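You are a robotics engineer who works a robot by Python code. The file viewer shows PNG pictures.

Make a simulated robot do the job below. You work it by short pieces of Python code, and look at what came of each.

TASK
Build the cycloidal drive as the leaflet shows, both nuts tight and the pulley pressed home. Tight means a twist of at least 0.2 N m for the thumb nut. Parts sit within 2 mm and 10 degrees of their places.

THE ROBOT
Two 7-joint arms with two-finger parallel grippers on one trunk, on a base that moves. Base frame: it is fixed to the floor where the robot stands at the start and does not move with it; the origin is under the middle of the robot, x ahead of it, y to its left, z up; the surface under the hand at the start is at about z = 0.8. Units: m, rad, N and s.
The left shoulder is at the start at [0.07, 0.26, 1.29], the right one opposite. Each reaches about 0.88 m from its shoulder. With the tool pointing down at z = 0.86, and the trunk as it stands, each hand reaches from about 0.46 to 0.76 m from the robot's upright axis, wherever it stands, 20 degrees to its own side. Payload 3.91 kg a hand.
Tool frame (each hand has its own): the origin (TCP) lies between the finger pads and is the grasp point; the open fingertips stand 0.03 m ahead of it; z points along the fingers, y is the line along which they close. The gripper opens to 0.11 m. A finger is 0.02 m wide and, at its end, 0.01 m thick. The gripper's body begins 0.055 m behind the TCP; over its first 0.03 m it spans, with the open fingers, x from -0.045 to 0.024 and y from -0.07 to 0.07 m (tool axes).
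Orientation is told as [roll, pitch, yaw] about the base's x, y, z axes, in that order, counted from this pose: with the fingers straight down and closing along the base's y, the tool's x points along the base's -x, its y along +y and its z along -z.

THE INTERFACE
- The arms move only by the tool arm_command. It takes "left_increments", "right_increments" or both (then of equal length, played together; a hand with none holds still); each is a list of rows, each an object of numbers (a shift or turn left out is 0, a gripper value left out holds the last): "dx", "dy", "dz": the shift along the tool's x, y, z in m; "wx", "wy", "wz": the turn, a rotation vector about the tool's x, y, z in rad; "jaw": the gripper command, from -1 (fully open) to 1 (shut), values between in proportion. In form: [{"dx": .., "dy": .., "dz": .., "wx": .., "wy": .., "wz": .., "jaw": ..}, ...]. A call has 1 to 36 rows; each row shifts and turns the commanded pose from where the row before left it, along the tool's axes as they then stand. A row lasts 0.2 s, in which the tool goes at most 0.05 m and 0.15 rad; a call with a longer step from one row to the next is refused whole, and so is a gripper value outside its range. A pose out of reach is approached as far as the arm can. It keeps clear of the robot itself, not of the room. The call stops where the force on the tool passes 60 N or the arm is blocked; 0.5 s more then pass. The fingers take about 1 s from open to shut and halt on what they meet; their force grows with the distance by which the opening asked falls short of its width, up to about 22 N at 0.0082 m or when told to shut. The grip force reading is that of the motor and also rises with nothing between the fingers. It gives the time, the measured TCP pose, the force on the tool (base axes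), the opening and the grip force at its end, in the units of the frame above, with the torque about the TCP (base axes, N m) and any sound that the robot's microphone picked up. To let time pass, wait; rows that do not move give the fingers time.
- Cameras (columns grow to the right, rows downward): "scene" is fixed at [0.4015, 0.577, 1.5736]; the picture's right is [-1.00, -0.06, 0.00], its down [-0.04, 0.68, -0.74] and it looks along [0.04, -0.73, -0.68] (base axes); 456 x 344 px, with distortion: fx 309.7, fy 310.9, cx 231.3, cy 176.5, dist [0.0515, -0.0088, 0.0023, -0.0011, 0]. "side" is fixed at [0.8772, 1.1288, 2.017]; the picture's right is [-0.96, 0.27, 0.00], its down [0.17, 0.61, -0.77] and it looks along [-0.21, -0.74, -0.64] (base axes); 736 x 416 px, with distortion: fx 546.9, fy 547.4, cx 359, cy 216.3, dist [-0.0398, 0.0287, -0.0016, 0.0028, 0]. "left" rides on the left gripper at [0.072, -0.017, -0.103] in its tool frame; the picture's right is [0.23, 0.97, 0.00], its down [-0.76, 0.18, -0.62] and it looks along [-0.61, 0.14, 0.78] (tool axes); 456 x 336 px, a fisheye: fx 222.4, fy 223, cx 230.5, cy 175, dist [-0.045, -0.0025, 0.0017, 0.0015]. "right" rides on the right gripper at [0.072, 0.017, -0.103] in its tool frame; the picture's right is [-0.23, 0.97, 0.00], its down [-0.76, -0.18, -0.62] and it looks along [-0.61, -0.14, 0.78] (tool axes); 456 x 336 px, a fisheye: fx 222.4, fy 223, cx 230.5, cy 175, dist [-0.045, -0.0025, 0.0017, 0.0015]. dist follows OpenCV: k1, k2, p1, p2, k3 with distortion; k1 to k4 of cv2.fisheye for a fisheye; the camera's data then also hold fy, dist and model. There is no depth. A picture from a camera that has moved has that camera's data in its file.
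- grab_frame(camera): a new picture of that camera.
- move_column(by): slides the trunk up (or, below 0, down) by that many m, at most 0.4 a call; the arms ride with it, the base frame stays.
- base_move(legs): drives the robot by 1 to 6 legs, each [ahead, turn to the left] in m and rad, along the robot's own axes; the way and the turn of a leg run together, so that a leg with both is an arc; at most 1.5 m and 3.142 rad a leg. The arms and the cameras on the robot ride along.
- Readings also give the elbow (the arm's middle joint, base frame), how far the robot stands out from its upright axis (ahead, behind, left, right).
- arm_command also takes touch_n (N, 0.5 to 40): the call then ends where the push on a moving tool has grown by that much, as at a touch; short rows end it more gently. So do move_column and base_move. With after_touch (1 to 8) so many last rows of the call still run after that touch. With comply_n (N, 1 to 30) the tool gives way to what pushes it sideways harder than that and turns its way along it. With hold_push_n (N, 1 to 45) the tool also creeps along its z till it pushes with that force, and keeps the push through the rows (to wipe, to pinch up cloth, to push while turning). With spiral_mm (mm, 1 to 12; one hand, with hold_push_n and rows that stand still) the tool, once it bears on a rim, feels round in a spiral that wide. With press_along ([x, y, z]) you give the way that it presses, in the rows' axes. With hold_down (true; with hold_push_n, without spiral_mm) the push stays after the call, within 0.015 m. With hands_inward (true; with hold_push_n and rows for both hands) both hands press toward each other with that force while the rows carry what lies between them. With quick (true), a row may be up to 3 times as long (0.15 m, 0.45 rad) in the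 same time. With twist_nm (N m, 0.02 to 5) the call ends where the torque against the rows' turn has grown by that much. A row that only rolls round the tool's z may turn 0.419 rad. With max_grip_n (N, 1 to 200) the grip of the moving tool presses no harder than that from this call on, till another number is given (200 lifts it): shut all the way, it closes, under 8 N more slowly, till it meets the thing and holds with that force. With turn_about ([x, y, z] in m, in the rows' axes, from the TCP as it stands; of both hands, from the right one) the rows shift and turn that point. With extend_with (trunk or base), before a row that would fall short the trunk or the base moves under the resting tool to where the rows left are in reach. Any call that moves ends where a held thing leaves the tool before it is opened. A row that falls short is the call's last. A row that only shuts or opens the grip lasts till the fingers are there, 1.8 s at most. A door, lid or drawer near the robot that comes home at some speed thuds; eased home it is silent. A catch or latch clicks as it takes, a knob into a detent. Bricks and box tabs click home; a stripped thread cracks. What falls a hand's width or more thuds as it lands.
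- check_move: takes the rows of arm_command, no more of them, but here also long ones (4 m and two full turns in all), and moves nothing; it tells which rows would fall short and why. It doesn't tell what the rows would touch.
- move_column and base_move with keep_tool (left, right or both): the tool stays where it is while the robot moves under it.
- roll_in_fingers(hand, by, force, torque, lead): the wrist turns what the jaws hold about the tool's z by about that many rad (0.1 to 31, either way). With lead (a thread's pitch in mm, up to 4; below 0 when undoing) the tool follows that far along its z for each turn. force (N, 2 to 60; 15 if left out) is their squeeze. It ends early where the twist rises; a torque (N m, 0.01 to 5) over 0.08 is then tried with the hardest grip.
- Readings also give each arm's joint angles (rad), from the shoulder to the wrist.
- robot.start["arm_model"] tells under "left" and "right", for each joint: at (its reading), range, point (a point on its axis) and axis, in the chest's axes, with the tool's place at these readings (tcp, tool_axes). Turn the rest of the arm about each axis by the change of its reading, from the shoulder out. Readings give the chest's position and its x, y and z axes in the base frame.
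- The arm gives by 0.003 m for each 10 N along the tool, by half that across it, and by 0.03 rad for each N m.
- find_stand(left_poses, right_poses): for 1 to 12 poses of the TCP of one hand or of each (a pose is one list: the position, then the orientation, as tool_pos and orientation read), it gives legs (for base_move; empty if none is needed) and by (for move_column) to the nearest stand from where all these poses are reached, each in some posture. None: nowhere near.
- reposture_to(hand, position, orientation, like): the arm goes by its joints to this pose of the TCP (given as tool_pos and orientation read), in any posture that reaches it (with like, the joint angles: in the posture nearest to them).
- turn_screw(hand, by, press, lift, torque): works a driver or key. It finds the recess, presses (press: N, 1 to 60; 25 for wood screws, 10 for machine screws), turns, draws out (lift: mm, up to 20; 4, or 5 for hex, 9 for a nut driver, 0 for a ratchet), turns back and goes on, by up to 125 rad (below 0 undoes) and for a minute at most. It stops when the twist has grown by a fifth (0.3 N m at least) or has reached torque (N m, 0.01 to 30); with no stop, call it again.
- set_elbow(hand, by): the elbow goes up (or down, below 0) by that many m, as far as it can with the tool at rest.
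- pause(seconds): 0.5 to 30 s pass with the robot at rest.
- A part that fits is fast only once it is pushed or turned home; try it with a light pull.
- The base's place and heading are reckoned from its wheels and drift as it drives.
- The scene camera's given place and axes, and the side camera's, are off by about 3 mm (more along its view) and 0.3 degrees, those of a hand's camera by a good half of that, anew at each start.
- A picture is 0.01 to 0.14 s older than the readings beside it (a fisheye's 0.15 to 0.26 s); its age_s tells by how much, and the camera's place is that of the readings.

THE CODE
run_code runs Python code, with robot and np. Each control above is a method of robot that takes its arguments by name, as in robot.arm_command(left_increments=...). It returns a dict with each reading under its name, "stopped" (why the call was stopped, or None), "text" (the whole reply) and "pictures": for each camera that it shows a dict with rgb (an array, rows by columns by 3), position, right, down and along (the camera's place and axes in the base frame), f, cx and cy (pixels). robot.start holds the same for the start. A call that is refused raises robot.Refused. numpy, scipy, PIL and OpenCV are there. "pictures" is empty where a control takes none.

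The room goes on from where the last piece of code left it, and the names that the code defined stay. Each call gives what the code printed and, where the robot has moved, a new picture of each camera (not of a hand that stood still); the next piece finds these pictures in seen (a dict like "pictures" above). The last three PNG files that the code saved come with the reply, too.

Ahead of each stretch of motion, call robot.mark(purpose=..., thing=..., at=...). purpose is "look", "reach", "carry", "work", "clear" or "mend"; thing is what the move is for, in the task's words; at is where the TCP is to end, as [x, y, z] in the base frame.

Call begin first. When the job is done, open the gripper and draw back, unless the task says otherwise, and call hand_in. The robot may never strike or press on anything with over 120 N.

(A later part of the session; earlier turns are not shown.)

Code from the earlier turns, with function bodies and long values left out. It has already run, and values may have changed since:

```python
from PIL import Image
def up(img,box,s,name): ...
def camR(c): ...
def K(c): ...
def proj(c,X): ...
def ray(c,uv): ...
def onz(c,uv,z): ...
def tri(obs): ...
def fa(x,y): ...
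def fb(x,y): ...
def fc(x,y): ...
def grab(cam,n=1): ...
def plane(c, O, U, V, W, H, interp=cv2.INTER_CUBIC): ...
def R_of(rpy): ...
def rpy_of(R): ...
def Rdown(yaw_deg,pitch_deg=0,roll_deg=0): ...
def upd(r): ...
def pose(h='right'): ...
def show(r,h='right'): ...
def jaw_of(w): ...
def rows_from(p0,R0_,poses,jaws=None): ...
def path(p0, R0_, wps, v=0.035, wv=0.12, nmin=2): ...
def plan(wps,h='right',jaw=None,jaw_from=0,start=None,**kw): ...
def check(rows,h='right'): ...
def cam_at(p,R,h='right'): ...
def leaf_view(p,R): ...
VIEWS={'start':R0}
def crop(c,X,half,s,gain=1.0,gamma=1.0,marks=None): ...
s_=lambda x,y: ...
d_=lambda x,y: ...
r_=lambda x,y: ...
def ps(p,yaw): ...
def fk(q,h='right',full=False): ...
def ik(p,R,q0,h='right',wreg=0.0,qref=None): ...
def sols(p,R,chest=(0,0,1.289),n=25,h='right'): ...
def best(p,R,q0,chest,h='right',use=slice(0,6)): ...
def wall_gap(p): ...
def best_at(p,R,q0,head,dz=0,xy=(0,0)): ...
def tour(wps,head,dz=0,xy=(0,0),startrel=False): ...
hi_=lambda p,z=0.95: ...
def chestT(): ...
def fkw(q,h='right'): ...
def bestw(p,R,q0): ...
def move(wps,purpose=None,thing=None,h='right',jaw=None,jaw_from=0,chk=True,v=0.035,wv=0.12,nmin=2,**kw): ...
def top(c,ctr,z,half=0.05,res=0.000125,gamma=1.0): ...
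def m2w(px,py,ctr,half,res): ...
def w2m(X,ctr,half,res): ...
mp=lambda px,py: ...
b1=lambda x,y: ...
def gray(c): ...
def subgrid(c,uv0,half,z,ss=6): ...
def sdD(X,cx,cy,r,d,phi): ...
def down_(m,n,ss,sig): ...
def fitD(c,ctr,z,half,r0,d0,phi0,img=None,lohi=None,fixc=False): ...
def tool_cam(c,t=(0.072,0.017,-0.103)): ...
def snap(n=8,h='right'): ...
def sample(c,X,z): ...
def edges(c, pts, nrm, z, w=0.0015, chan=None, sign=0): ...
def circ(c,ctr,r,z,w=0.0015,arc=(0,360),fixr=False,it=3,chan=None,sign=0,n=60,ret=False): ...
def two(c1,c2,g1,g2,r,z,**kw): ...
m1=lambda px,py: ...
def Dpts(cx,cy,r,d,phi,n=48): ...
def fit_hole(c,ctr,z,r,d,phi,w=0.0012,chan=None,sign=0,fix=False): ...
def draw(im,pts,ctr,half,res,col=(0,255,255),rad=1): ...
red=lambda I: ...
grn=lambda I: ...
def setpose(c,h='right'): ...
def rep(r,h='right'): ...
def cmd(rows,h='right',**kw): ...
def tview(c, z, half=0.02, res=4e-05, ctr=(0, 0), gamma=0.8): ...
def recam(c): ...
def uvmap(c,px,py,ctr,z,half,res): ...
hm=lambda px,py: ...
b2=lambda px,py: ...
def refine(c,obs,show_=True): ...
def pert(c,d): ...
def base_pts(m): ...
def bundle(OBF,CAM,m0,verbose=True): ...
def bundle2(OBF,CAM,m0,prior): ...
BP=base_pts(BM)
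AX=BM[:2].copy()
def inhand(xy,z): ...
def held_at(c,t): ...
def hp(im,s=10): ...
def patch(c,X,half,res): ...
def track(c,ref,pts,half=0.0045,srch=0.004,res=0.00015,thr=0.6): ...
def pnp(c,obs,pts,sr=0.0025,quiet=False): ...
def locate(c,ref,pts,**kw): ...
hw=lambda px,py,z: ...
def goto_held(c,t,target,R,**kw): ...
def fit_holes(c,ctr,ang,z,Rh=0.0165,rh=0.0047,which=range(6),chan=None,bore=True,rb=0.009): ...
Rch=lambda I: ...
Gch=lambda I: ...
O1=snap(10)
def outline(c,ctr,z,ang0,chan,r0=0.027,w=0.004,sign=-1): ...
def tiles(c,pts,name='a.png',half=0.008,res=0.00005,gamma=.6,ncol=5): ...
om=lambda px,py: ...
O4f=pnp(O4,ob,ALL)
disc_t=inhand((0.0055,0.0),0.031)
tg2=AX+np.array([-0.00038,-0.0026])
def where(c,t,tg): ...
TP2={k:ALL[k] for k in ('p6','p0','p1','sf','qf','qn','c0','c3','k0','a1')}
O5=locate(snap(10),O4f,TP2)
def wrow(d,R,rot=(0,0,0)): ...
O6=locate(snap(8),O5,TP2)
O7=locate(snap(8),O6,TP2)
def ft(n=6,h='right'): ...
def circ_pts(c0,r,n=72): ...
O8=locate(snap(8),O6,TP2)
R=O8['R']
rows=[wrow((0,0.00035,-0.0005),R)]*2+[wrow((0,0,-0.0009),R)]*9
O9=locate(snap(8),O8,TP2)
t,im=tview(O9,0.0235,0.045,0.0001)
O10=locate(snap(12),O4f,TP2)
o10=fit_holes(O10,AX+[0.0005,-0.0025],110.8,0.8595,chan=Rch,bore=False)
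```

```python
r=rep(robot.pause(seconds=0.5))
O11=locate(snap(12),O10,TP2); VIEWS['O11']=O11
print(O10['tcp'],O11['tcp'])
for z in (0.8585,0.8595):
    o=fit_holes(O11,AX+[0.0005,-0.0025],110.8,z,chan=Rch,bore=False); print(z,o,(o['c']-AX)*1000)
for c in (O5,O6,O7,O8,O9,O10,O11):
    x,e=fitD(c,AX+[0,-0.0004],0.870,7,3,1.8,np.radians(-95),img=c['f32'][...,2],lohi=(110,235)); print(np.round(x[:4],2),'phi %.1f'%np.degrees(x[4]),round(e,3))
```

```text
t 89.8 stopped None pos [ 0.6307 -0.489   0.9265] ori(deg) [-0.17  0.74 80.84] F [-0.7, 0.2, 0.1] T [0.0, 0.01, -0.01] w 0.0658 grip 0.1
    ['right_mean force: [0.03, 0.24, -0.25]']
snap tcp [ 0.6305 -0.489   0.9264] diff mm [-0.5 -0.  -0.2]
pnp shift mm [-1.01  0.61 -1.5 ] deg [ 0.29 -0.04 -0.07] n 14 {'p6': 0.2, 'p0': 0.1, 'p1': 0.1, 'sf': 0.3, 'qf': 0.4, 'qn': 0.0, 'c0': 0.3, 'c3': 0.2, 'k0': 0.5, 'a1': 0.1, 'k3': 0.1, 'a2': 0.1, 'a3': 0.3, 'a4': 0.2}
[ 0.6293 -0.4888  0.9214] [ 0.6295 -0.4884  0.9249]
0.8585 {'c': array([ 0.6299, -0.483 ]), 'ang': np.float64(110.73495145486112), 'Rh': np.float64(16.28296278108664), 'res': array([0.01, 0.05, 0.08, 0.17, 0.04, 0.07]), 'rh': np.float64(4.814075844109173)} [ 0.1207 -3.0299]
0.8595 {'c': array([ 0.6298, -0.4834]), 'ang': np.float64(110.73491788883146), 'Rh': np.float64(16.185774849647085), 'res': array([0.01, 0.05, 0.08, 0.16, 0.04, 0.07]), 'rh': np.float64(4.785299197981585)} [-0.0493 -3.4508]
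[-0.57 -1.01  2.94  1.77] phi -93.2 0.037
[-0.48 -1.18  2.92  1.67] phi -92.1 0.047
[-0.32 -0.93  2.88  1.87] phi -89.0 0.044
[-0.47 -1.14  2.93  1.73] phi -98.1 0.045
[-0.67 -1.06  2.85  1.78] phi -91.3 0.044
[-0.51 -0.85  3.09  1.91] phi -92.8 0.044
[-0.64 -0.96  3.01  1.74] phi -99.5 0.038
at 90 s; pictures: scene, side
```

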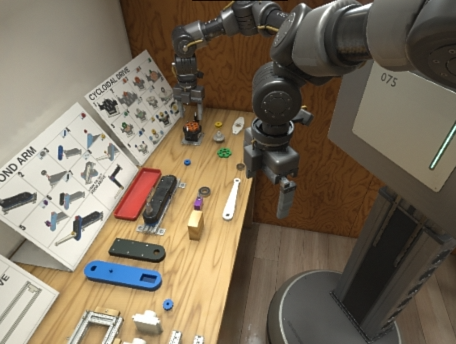

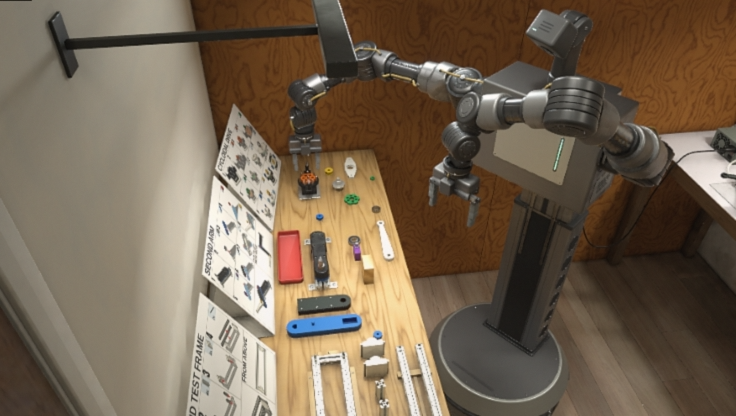

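```python
_snap=snap
def snap(n=8,h='right',wait=True):
    if wait: upd(robot.pause(seconds=0.5))
    return _snap(n,h)
setpose(O11)
pg=np.array([0.382,-0.491,0.852])
r=move([((0.605,-0.488,0.945),Rdown(74)),((0.50,-0.49,0.935),Rdown(38)),((0.40,-0.491,0.895),Rdown(6)),(pg,Rdown(0))],'reach','green cam',jaw=jaw_of(0.034),jaw_from=3,wv=0.135)
G1=snap(10); VIEWS['G1']=G1
Image.fromarray(top(G1,pg,0.8075,0.02,0.00005)).save('a.png')
```

```text
t 92.9 stopped None pos [ 0.3801 -0.4911  0.852 ] ori(deg) [-0.4   0.23  0.  ] F [0.2, -0.1, -0.2] T [-0.01, -0.01, 0.0] w 0.0338 grip 0.2
   err mm [-1.9 -0.1  0. ] deg [-0.4   0.23  0.  ] q [1.18, 1.948, -2.215, 1.972, -0.572, -0.206, 1.965]
    ["right joints allow a turn about the tool's z of: [1.047, -5.061]"]
snap tcp [ 0.3799 -0.491   0.8525] diff mm [-1.1 -0.3  0.2]
at 93 s; pictures: scene, right, side, a.png
```

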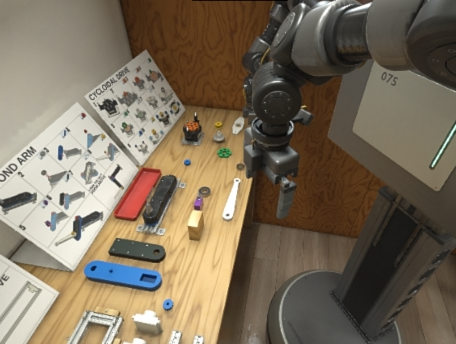

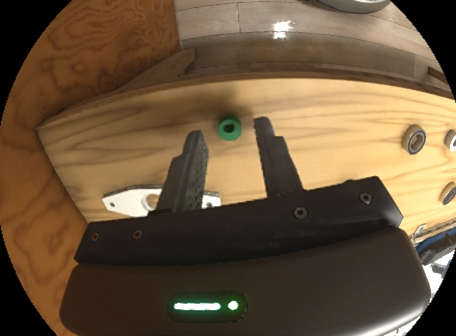

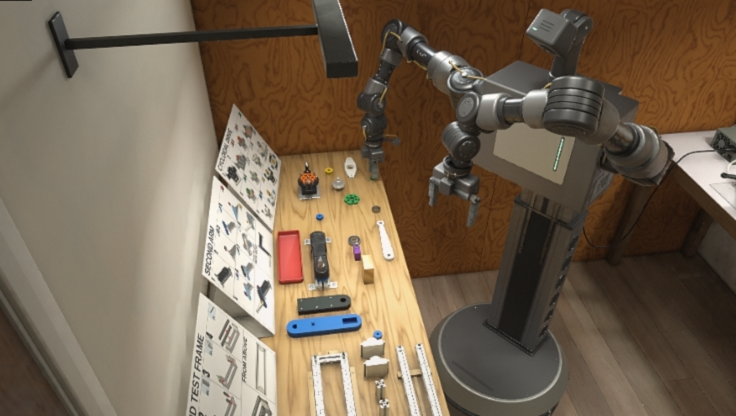

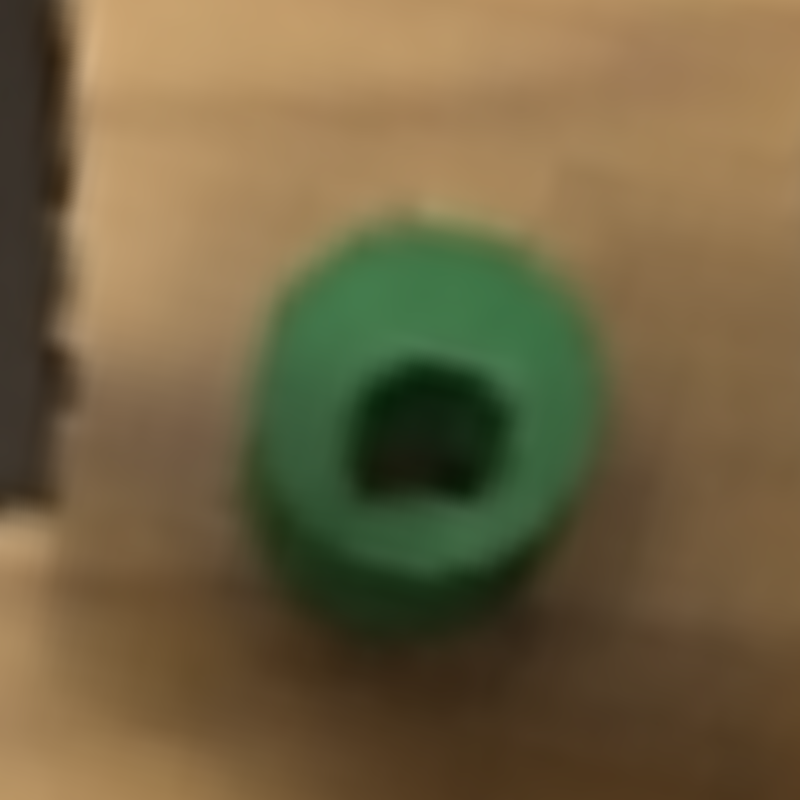

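```python
gch=lambda I:I[...,1]
gc,gr,e=circ(G1,(0.3824,-0.4925),0.0088,0.8075,w=0.001); print(gc,gr,e)
gh,E2=fit_hole(G1,gc+np.array([-0.0025,0]),0.8075,0.0043,0.0028,np.radians(181),chan=gch,sign=1,fix=True); d=gc*1000-gh[:2]
print(gh,np.degrees(gh[4]),'ecc',np.linalg.norm(d),np.degrees(np.arctan2(d[1],d[0])))
setpose(G1)
r=move([(np.r_[gc+[-0.0005,0],0.8320],Rdown(0))],'reach','green cam',v=0.008)
r=cmd([{'jaw':1.0}])
G2=snap(10); VIEWS['G2']=G2
t,im=tview(G2,0.0235); 
cc,rr,e,E1=circ(t,(0,0),0.0088,-0.0235,ret=True,w=0.002,arc=[(-55,55),(125,235)])
hh,E2=fit_hole(t,cc+np.array([-0.0025,0]),-0.0235,0.0043,0.0028,np.radians(181),chan=gch,sign=1,fix=True); d=cc*1000-hh[:2]
print(cc*1000,rr*1000,e,'hole',hh[:2],np.degrees(hh[4]),'ecc',np.linalg.norm(d),np.degrees(np.arctan2(d[1],d[0])))
Image.fromarray(draw(top(t,(0,0),-0.0235,0.016,0.00004,.7),np.vstack([E1,E2]),(0,0),0.016,0.00004,rad=2)).save('a.png')
```

```text
[ 0.3822 -0.4924] 0.008781450808870559 0.12284252803279028
[ 379.9148 -492.4687    4.0835    2.7985    3.0988] 177.54737693464972 ecc 2.240855826321797 2.4724629557184135
t 94.9 stopped None pos [ 0.3848 -0.4914  0.8324] ori(deg) [ 0.11  0.23 -0.06] F [-0.4, 0.2, -1.1] T [0.0, -0.01, 0.0] w 0.0338 grip 0.1
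   err mm [3.15 0.97 0.4 ] deg [ 0.11  0.23 -0.06] q [1.196, 1.904, -2.274, 1.927, -0.52, -0.187, 1.962]
    ["right joints allow a turn about the tool's z of: [1.047, -5.061]"]
t 95.6 stopped None pos [ 0.385  -0.4915  0.8321] ori(deg) [ 0.11  0.23 -0.06] F [-0.6, 0.0, 0.5] T [0.0, 0.0, -0.03] w 0.0171 grip 22.3
    ['right_mean force: [-0.06, -0.36, -0.3]', "right joints allow a turn about the tool's z of: [1.047, -5.061]"]
snap tcp [ 0.3842 -0.4916  0.8327] diff mm [-1.6 -0.3  1.3]
[ 0.5278 -0.6202] 9.392329181928071 0.1821270847190815 hole [-2.0372 -1.5312] 163.5119083443292 ecc 2.721930505105239 19.553578851766506
at 96 s; pictures: scene, right, side, a.png
```

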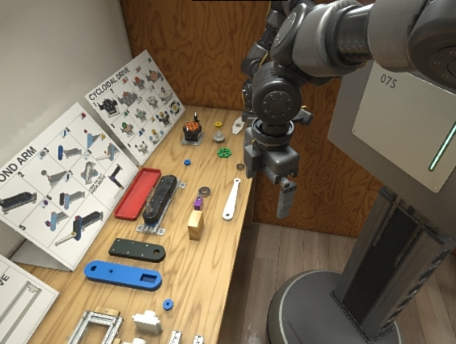

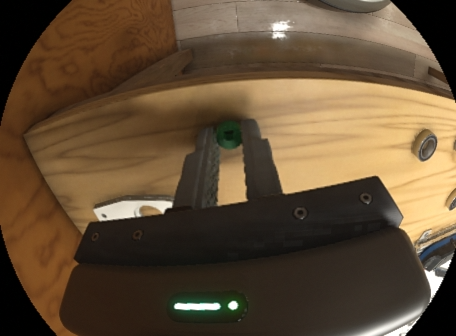

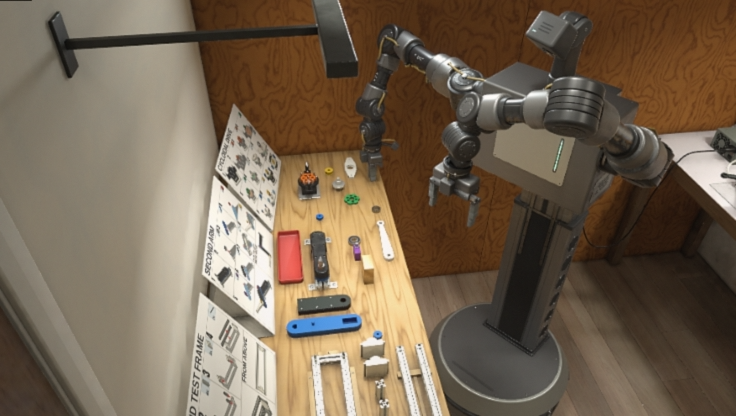

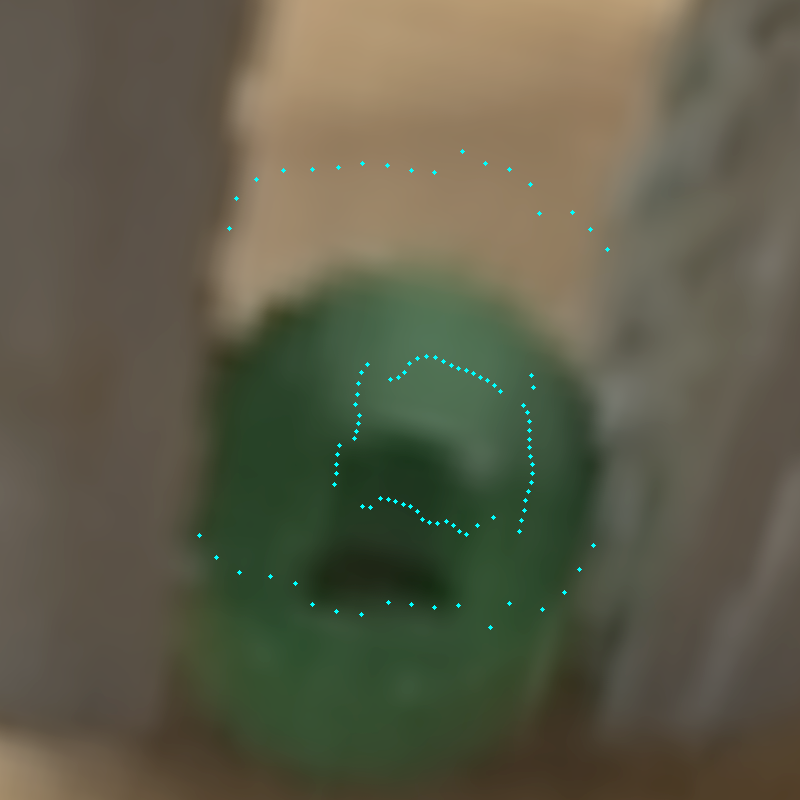

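```python
gh_t=inhand((-0.0048,0.0),0.033)
Yi=Rdown(87)
ph_=np.r_[AX,0.880]-Yi@gh_t
setpose(G2)
r=move([((0.392,-0.491,0.875),Rdown(4)),((0.49,-0.487,0.925),Rdown(42)),((0.60,-0.478,0.93),Rdown(80)),(ph_,Yi)],'carry','green cam',v=0.03,wv=0.135)
TP3=dict(TP2); TP3.update({k:BP[k] for k in ('p2','p3','p4','p5')})
G3=locate(snap(12),O11,{k:v for k,v in TP3.items() if k not in('p2','p3','p4','p5')}); VIEWS['G3']=G3
t,im=tview(G3,0.0252,0.02,0.00004,gamma=.6); Image.fromarray(im).save('a.png')
Image.fromarray(draw(top(G3,AX,0.87,0.06,0.0001,.7),onz(G3,proj(G3,list(BP.values())),0.87)[:,:2],AX,0.06,0.0001,(255,0,0),2)).save('b.png')
```

```text
t 99.7 stopped None pos [ 0.632  -0.4732  0.9127] ori(deg) [-0.46 -0.11 86.8 ] F [-0.9, -0.1, 0.0] T [0.0, 0.02, -0.01] w 0.0171 grip 22.0
   err mm [ 1.93  2.   -0.3 ] deg [ 0.09 -0.46 -0.2 ] q [0.997, 1.548, -1.415, 1.319, -1.154, 0.087, 0.375]
    ["right joints allow a turn about the tool's z of: [2.618, -3.316]"]
snap tcp [ 0.6314 -0.4743  0.9126] diff mm [-1.3 -2.  -0.2]
pnp shift mm [-1.33 -0.35 -0.78] deg [0.16 0.02 0.06] n 13 {'p6': 0.4, 'p1': 0.8, 'sf': 0.2, 'qf': 1.5, 'qn': 0.2, 'c0': 0.1, 'c3': 0.4, 'k0': 0.5, 'a1': 0.2, 'k3': 0.3, 'a2': 0.2, 'a3': 1.1, 'a4': 0.4}
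at 100 s; pictures: scene, right, side, a.png, b.png
```

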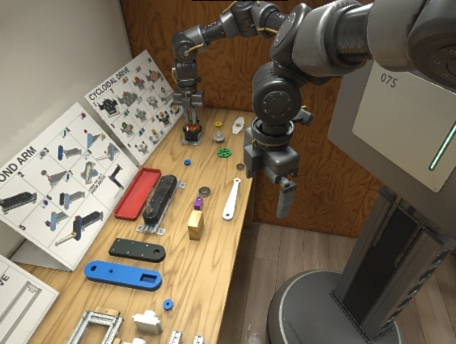

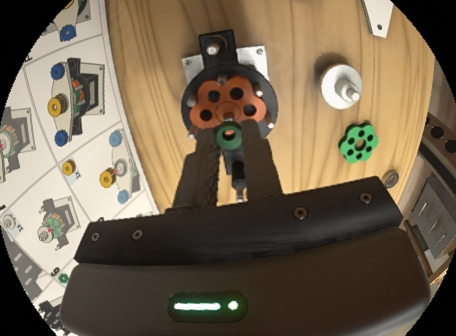

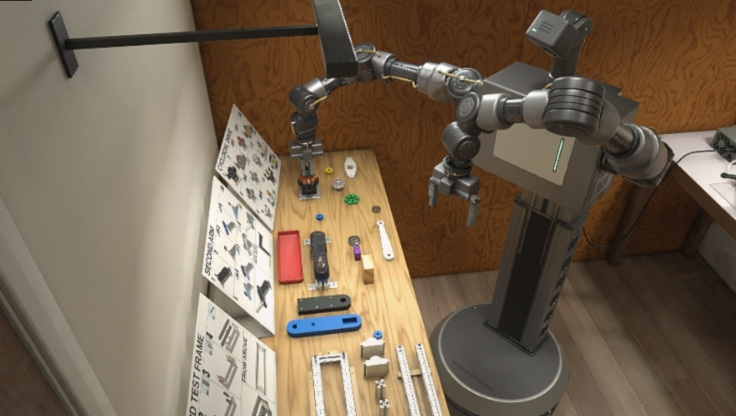

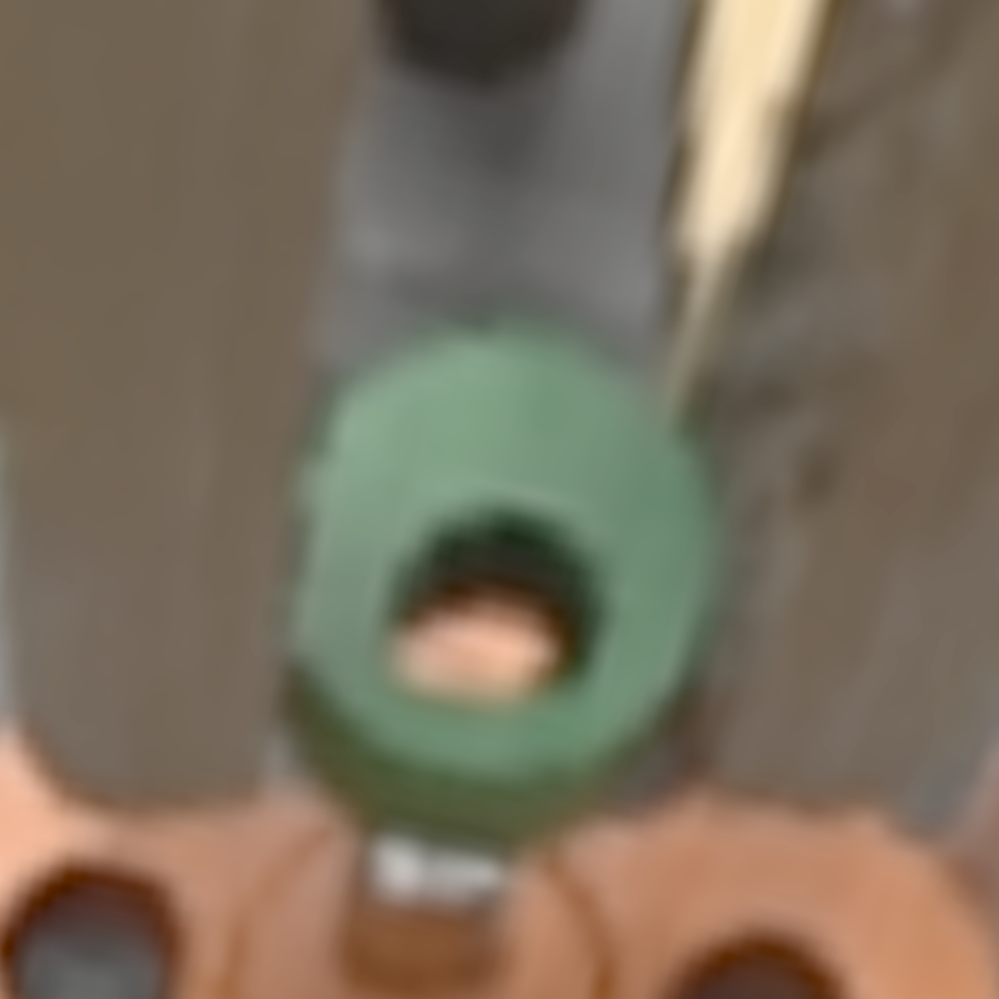

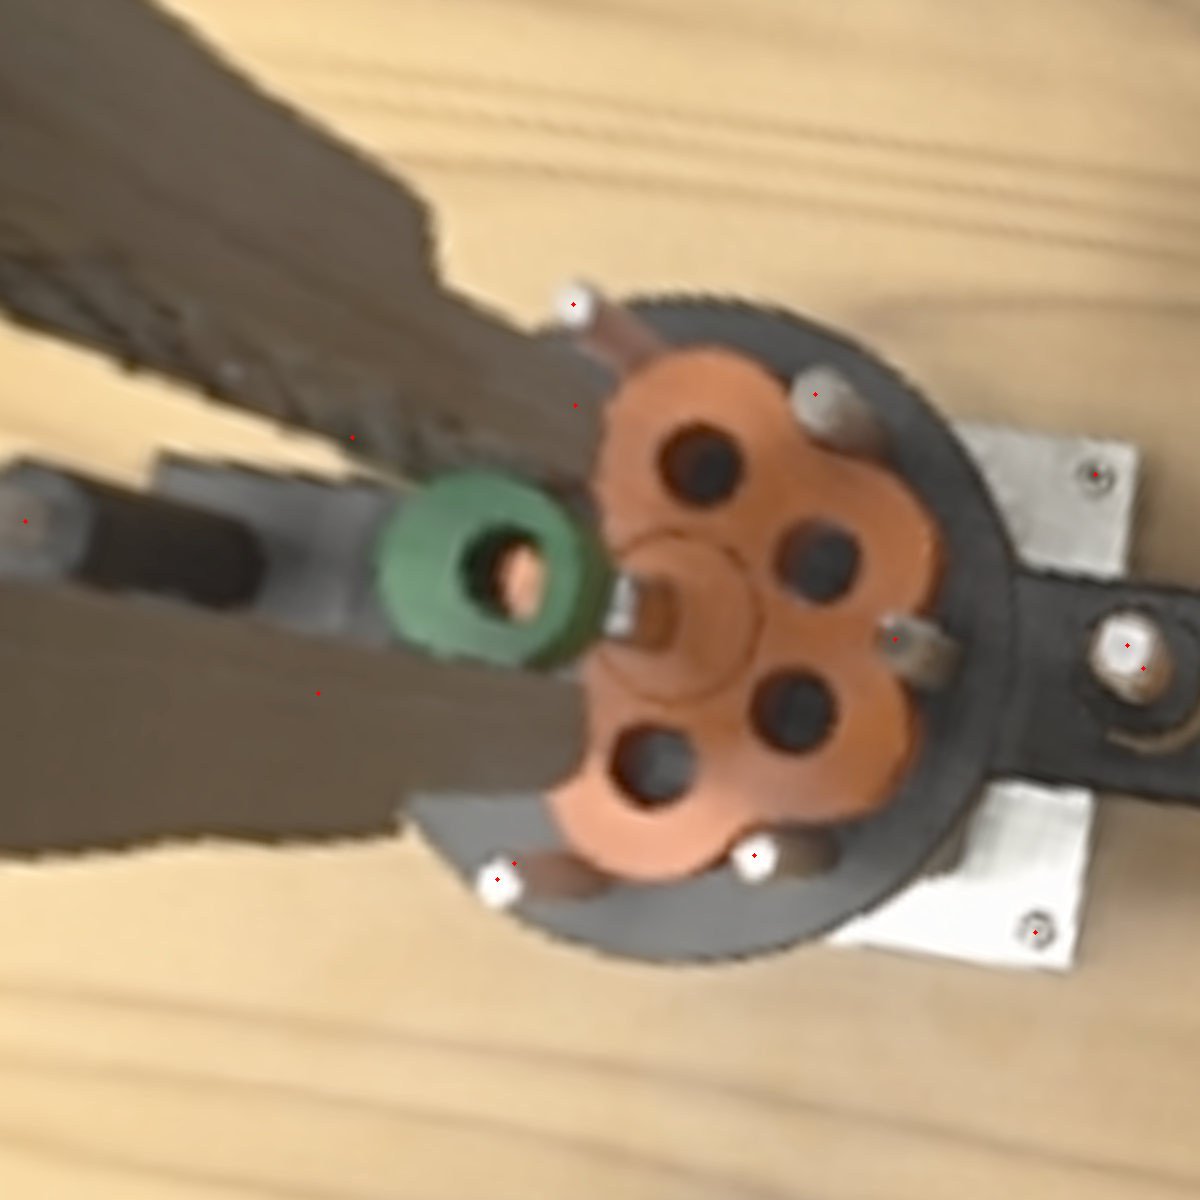

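```python
t,_=tview(G3,0.0252)
cc,rr,e,E1=circ(t,(-0.0021,-0.0001),0.0088,-0.0252,ret=True,w=0.001,chan=lambda I:I[...,1]-0.5*I[...,0],sign=-1)
hh,E2=fit_hole(t,cc+np.array([-0.0025,0.0002]),-0.0252,0.0043,0.0028,np.radians(177),chan=lambda I:I[...,1]-I[...,0]+0.3*I[...,1],sign=1,fix=True); d=cc*1000-hh[:2]
print(cc*1000,rr*1000,e,'hole',hh[:2],np.degrees(hh[4]),'ecc',np.linalg.norm(d),np.degrees(np.arctan2(d[1],d[0])))
Image.fromarray(draw(top(t,(0,0),-0.0252,0.016,0.00004,.7),np.vstack([E1,E2]),(0,0),0.016,0.00004,rad=2)).save('a.png')
gh_t=inhand((hh[0]/1000+0.0002,hh[1]/1000),0.033); where(G3,gh_t,AX)
Yi=Rdown(88.5)
r=goto_held(G3,gh_t,np.r_[AX,0.8705],Yi,purpose='carry',thing='green cam',v=0.008)
TP4={k:v for k,v in TP3.items() if k not in('p3','p4','qn')}
G4=locate(snap(10),G3,TP4); VIEWS['G4']=G4
where(G4,gh_t,AX)
Image.fromarray(top(G4,AX,0.868,0.03,0.00006,.7)).save('b.png')
```

```text
[-2.2274  0.0884] 8.70306236431601 0.08797143096089675 hole [-4.6759  0.0872] 177.84934620811558 ecc 2.4484944263549373 0.02870826895252377
held pt [ 0.6299 -0.479   0.8788] off mm [0.11 1.02] rpy [-0.37 -0.28 86.78]
t 101.2 stopped None pos [ 0.6305 -0.4774  0.9051] ori(deg) [ 0.11  0.4  88.58] F [-0.4, -0.3, 0.1] T [0.0, -0.01, -0.01] w 0.0171 grip 22.0
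   err mm [ 0.48 -1.88  1.6 ] deg [-0.4   0.12  0.08] q [0.984, 1.536, -1.422, 1.302, -1.145, 0.087, 0.339]
    ["right joints allow a turn about the tool's z of: [2.618, -3.316]"]
snap tcp [ 0.6301 -0.4776  0.9055] diff mm [-0.6  0.1  0.9]
pnp shift mm [-1.25  0.8  -0.39] deg [ 0.15 -0.11  0.12] n 13 {'p1': 0.7, 'sf': 0.4, 'qf': 0.4, 'c0': 0.2, 'c3': 0.3, 'k0': 0.1, 'a1': 0.1, 'k3': 0.1, 'a2': 0.0, 'a3': 0.4, 'a4': 0.1, 'p2': 0.1, 'p5': 0.3}
held pt [ 0.6286 -0.4814  0.8722] off mm [-1.18 -1.38] rpy [ 0.05  0.25 88.57]
at 102 s; pictures: scene, right, side, a.png, b.png
```

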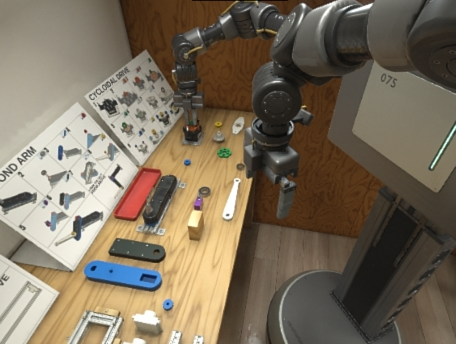

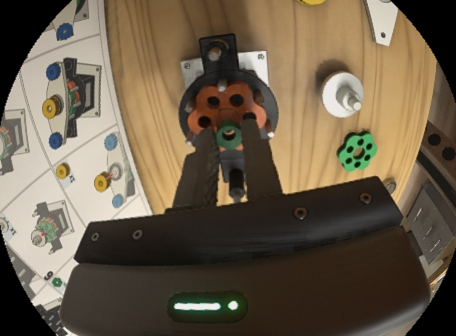

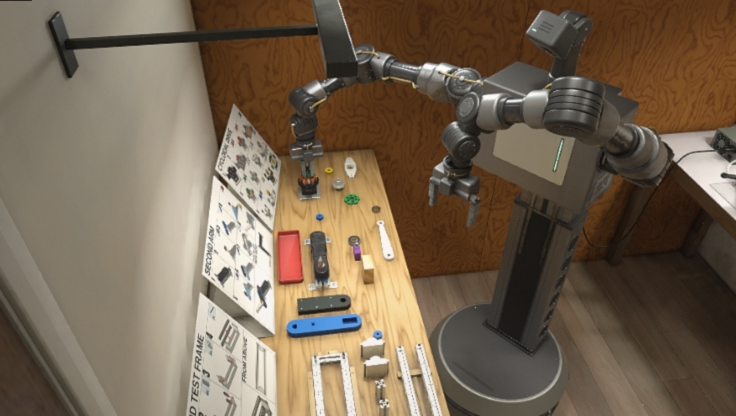

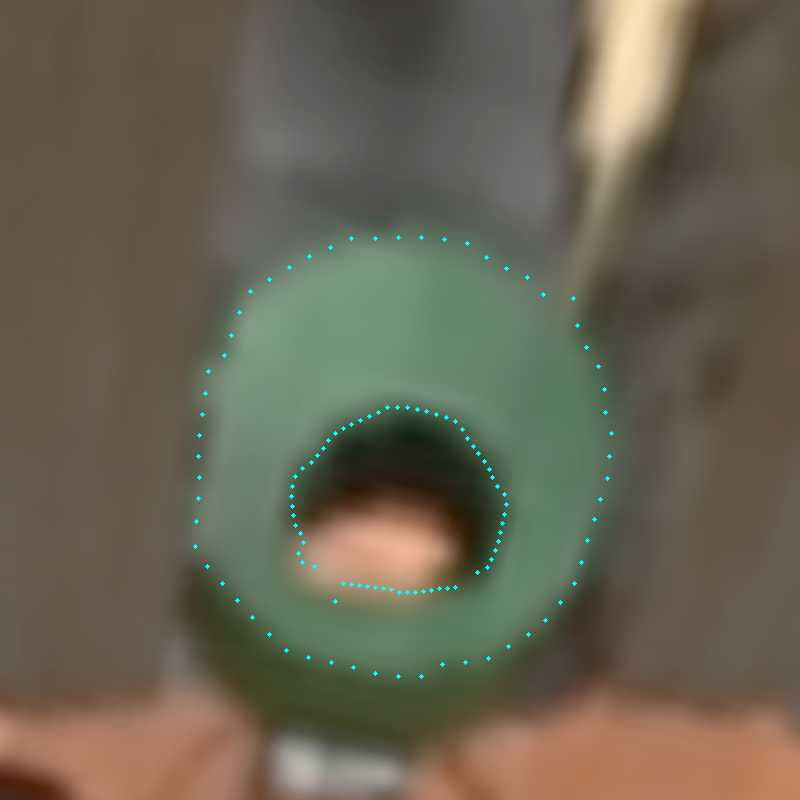

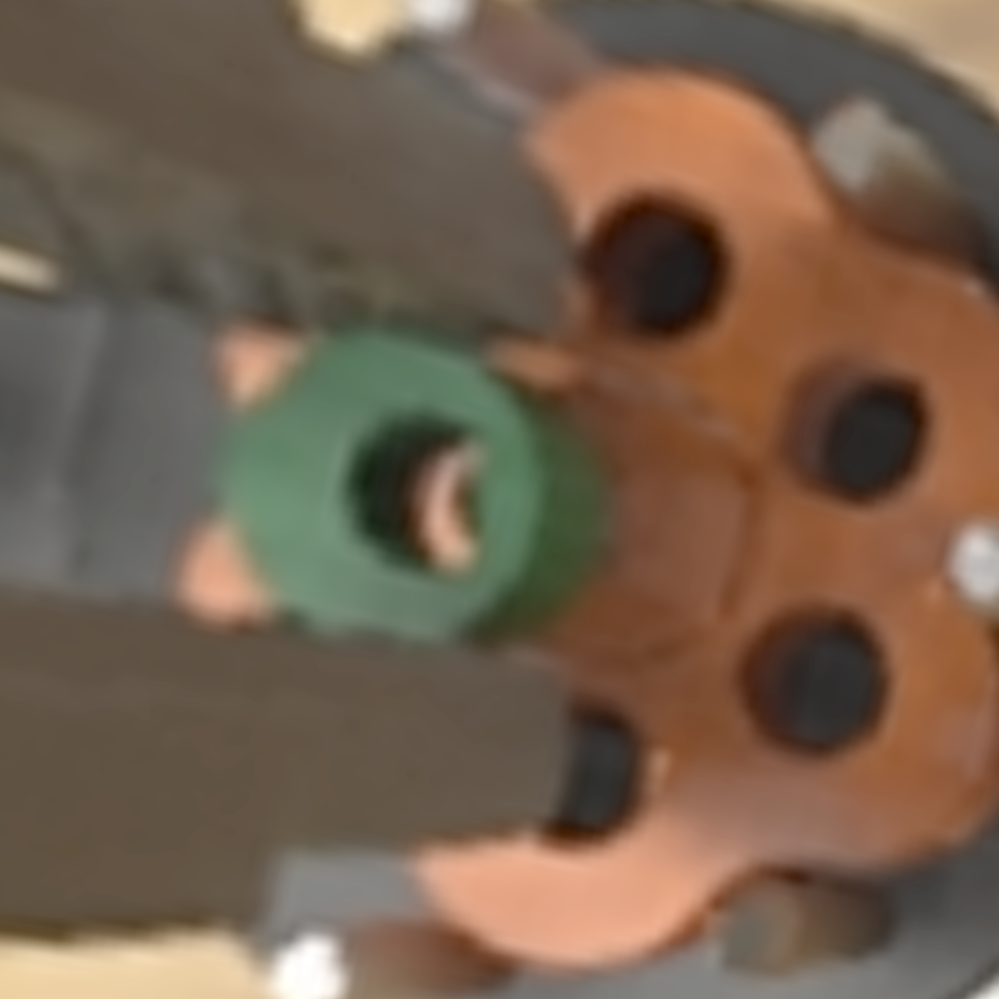

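```python
R=G4['R']
robot.mark(purpose='work',thing='green cam',at=[0.630,-0.4755,0.891])
rows=[wrow((0.0006,0.0007,-0.0008),R)]*2+[wrow((0,0,-0.0007),R)]*7+[wrow((0,0,-0.0012),R)]*10
r=cmd(rows,touch_n=5)
G5=locate(snap(8),G4,TP4); VIEWS['G5']=G5
where(G5,gh_t,AX)
Image.fromarray(top(G5,AX,0.868,0.03,0.00006,.7)).save('b.png')
```

```text
t 105.7 stopped stopped in row 18 (right hand): the force on the tool changed by as much as was asked; the commanded pose now lies on the row's line, as far along as the tool got pos [ 0.6314 -0.4756  0.8939] ori(deg) [ 0.11  0.4  88.46] F [0.1, 0.2, 0.6] T [0.02, 0.02, 0.01] w 0.0171 grip 21.6
    ["right joints allow a turn about the tool's z of: [2.618, -3.316]", "stopped in row 18 (right hand): the force on the tool changed by as much as was asked; the commanded pose now lies on the row's line, as far along as the tool got"]
snap tcp [ 0.6312 -0.4765  0.8937] diff mm [-0.5 -1.8 -0.4]
pnp shift mm [-1.47  0.42  0.39] deg [ 0.12 -0.1   0.05] n 14 {'p0': 0.2, 'p1': 0.1, 'sf': 0.1, 'qf': 0.1, 'c0': 0.2, 'c3': 0.2, 'k0': 0.1, 'a1': 0.2, 'k3': 0.1, 'a2': 0.1, 'a3': 0.4, 'a4': 0.1, 'p2': 0.0, 'p5': 0.4}
held pt [ 0.6295 -0.4807  0.8611] off mm [-0.34 -0.69] rpy [ 0.04  0.25 88.53]
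at 106 s; pictures: scene, right, side, b.png
```

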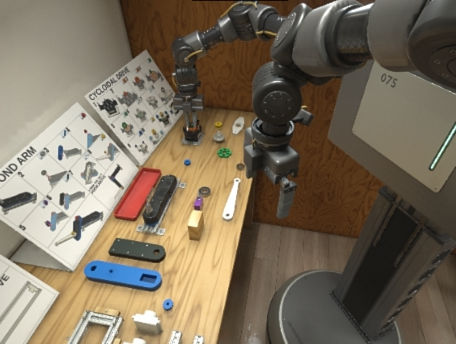

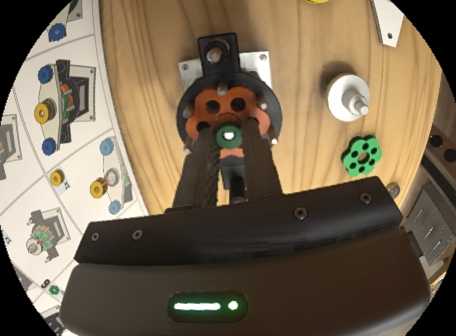

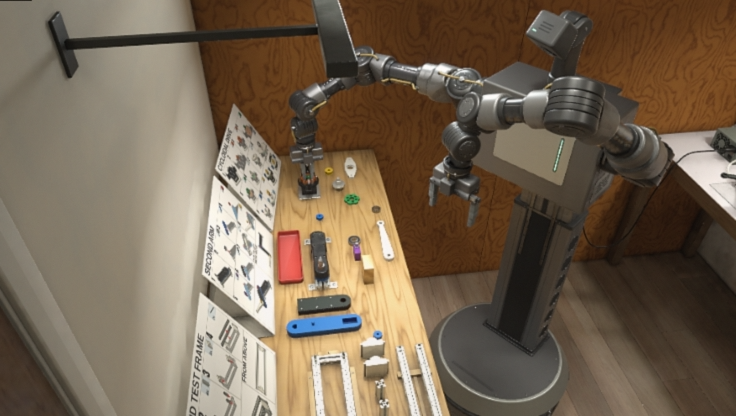

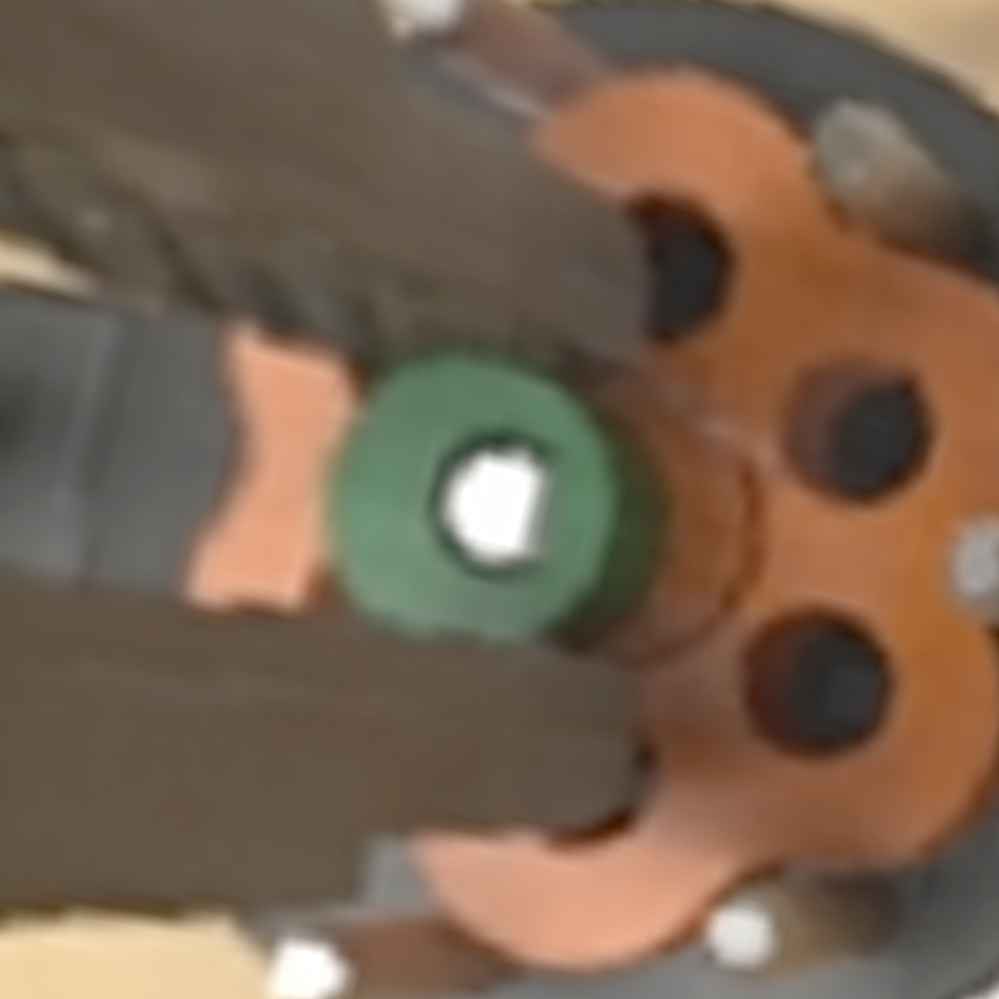

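```python
robot.mark(purpose='clear',thing='green cam',at=[0.630,-0.476,0.925])
r=cmd([{'jaw':jaw_of(0.023)},{'dz':-0.003},{'dz':-0.008},{'dz':-0.012},{'dz':-0.008},{'dz':-0.003}])
G6=locate(snap(12),O11,{k:v for k,v in TP3.items() if k not in('p3','p4')}); VIEWS['G6']=G6
for z in (0.867,0.868):
    cc,rr,e,E1=circ(G6,AX+[0,0.0022],0.0088,z,ret=True,w=0.0012,chan=lambda I:I[...,1]-0.3*I[...,0],sign=-1); print(z,(cc-AX)*1000,rr*1000,e)
x,e=fitD(G6,AX,0.868,7,3,1.8,np.radians(-95),img=G6['f32'][...,2],lohi=(110,235)); print(np.round(x[:4],2),'phi %.1f'%np.degrees(x[4]),round(e,3))
Image.fromarray(draw(top(G6,AX,0.868,0.035,0.00007,.8),E1,AX,0.035,0.00007)).save('b.png')
gd=fit_holes(O1,(0.4915,-0.389),27.5,0.8075,chan=Gch); print(gd)
```

```text
t 108.0 stopped None pos [ 0.6314 -0.4763  0.9269] ori(deg) [ 0.11  0.4  88.46] F [-0.2, 0.1, 0.3] T [0.04, 0.02, 0.02] w 0.023 grip 0.0
    ["right joints allow a turn about the tool's z of: [2.618, -3.316]"]
snap tcp [ 0.6314 -0.4766  0.9264] diff mm [-0.1 -0.5 -0.8]
pnp shift mm [-1.56 -0.16 -0.59] deg [ 0.41 -0.41  0.08] n 14 {'p6': 0.3, 'p0': 0.3, 'p1': 0.2, 'sf': 0.1, 'qn': 0.1, 'c3': 0.1, 'k0': 0.2, 'a1': 0.2, 'k3': 0.2, 'a2': 0.1, 'a3': 1.0, 'a4': 0.7, 'p2': 0.3, 'p5': 0.6}
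0.867 [-0.2707  2.2409] 8.839361554160659 0.09458399225886094
0.868 [-0.3881  1.8126] 8.783884171072772 0.09391398532102446
[-0.56 -0.39  3.16  2.02] phi -100.2 0.098
{'c': array([ 0.4909, -0.3869]), 'ang': np.float64(28.284710699574557), 'Rh': np.float64(16.476719694742748), 'res': array([2.35, 1.13, 1.81, 1.58, 0.81, 1.1 ]), 'rh': np.float64(5.002779402240793), 'bore': (array([-0.01,  1.21]), np.float64(9.25))}
at 109 s; pictures: scene, right, side, b.png
```

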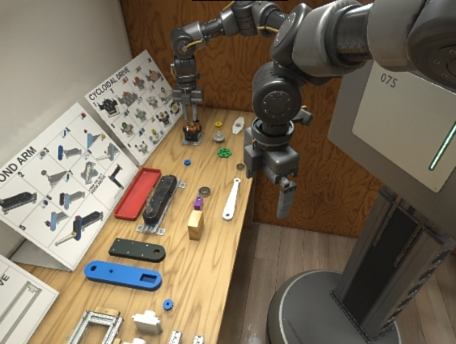

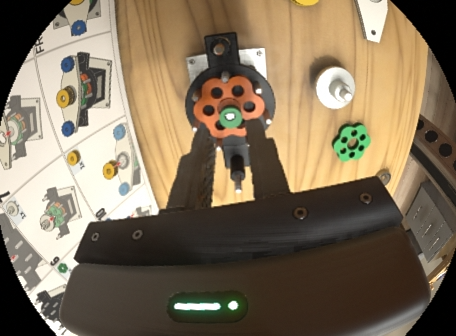

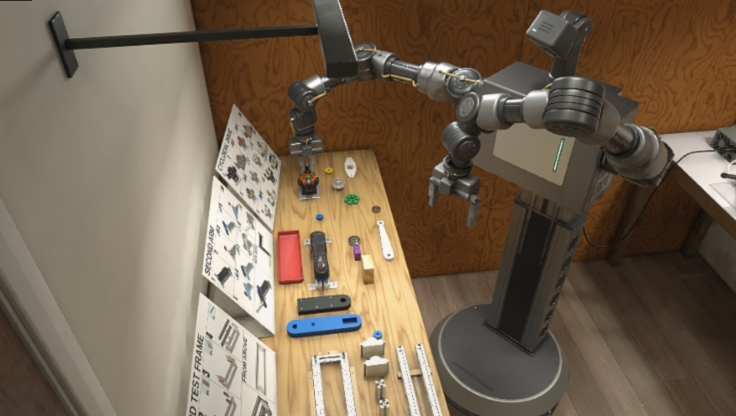

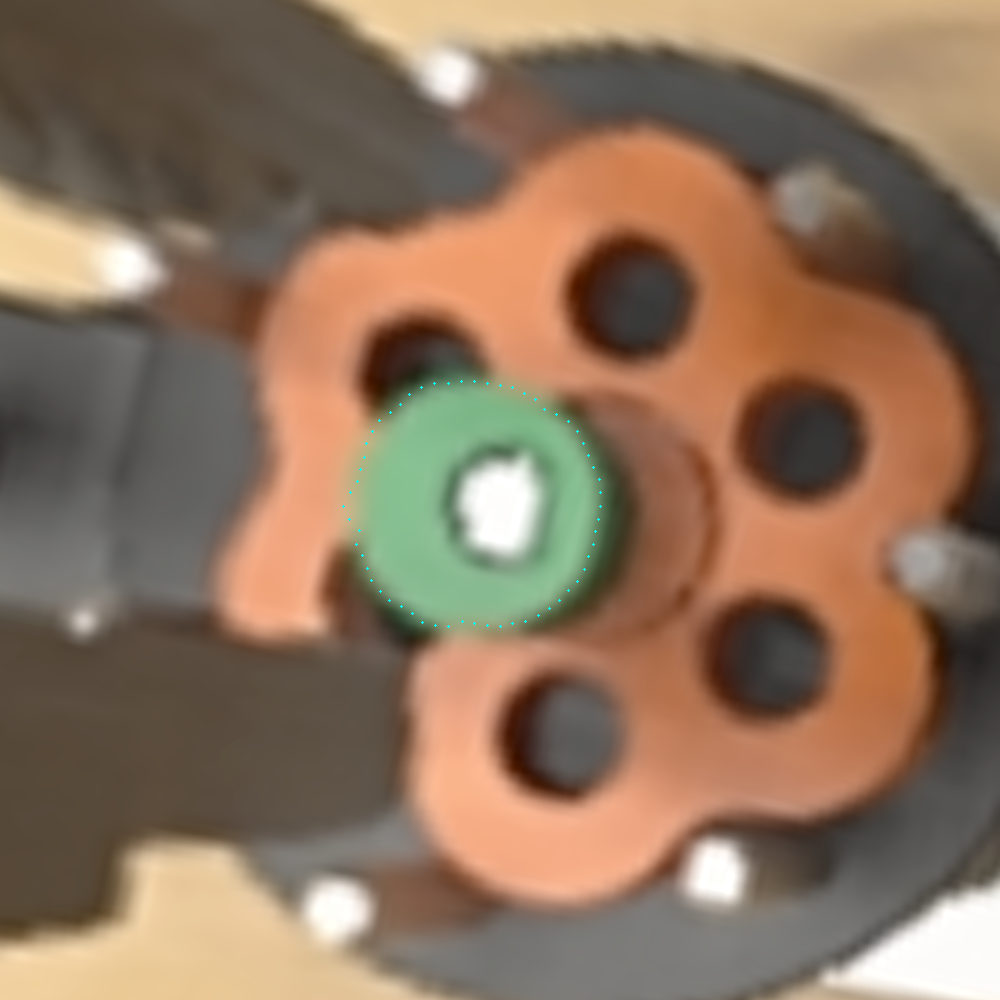

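```python
tg3=AX+np.array([-0.0003,0.0024])
PINS=np.array([BP[f'p{i}'][:2] for i in range(7)])
def fclear(ctr,yaw,xoff,w):
    R=Rdown(yaw); tcp=ctr-R[:2,0]*xoff; q=(PINS-tcp)@R[:2,:2]
    dx=np.maximum(np.abs(q[:,0])-0.010,0); dy=np.maximum(np.abs(np.abs(q[:,1])-(w/2+0.0045))-0.0045,0)
    return (np.hypot(dx,dy).min()-0.003)*1000
for yaw in (51.3,111.3): print(yaw,[round(fclear(tg3,yaw,x,0.057),2) for x in (-0.0055,0.0055)])
print('orange was',fclear(AX+[0.0003,-0.0026],81,-0.0055,0.057))
gd=fit_holes(G6,(0.4905,-0.386),28,0.8075,chan=Gch); print(gd)
Yg=Rdown(88); pg=np.r_[0.4905,-0.386,0.856]+Yg[:,0]*0.0055
setpose(G6)
r=move([((0.615,-0.468,0.945),Yg),((0.55,-0.425,0.935),Yg),((pg[0]+0.008,pg[1]-0.005,0.89),Yg),(pg,Yg)],'reach','green disc',jaw=jaw_of(0.076),jaw_from=3)
D2=snap(10); VIEWS['D2']=D2
Image.fromarray(top(D2,(0.4905,-0.386),0.8075,0.06,0.00012)).save('a.png')
```

```text
51.3 [np.float64(-3.0), np.float64(-1.98)]
111.3 [np.float64(-3.0), np.float64(-0.12)]
orange was 0.8952141916504603
{'c': array([ 0.4924, -0.3876]), 'ang': np.float64(27.55914258364666), 'Rh': np.float64(16.311341779493095), 'res': array([0.06, 0.27, 0.16, 0.06, 0.04, 0.2 ]), 'rh': np.float64(4.641552148759193), 'bore': (array([-0.06, -0.07]), np.float64(8.94))}
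t 111.0 stopped None pos [ 0.4906 -0.3931  0.8573] ori(deg) [ 0.46  0.46 88.06] F [0.2, -0.1, -0.3] T [0.05, -0.01, 0.03] w 0.076 grip 0.0
   err mm [ 0.29 -1.6   1.3 ] deg [-0.44  0.47  0.06] q [0.831, 1.658, -1.614, 1.955, -0.82, -0.211, 0.773]
    ["right joints allow a turn about the tool's z of: [2.094, -3.665]"]
snap tcp [ 0.4906 -0.3938  0.857 ] diff mm [-0.3 -1.4 -0.8]
at 111 s; pictures: scene, right, side, a.png
```

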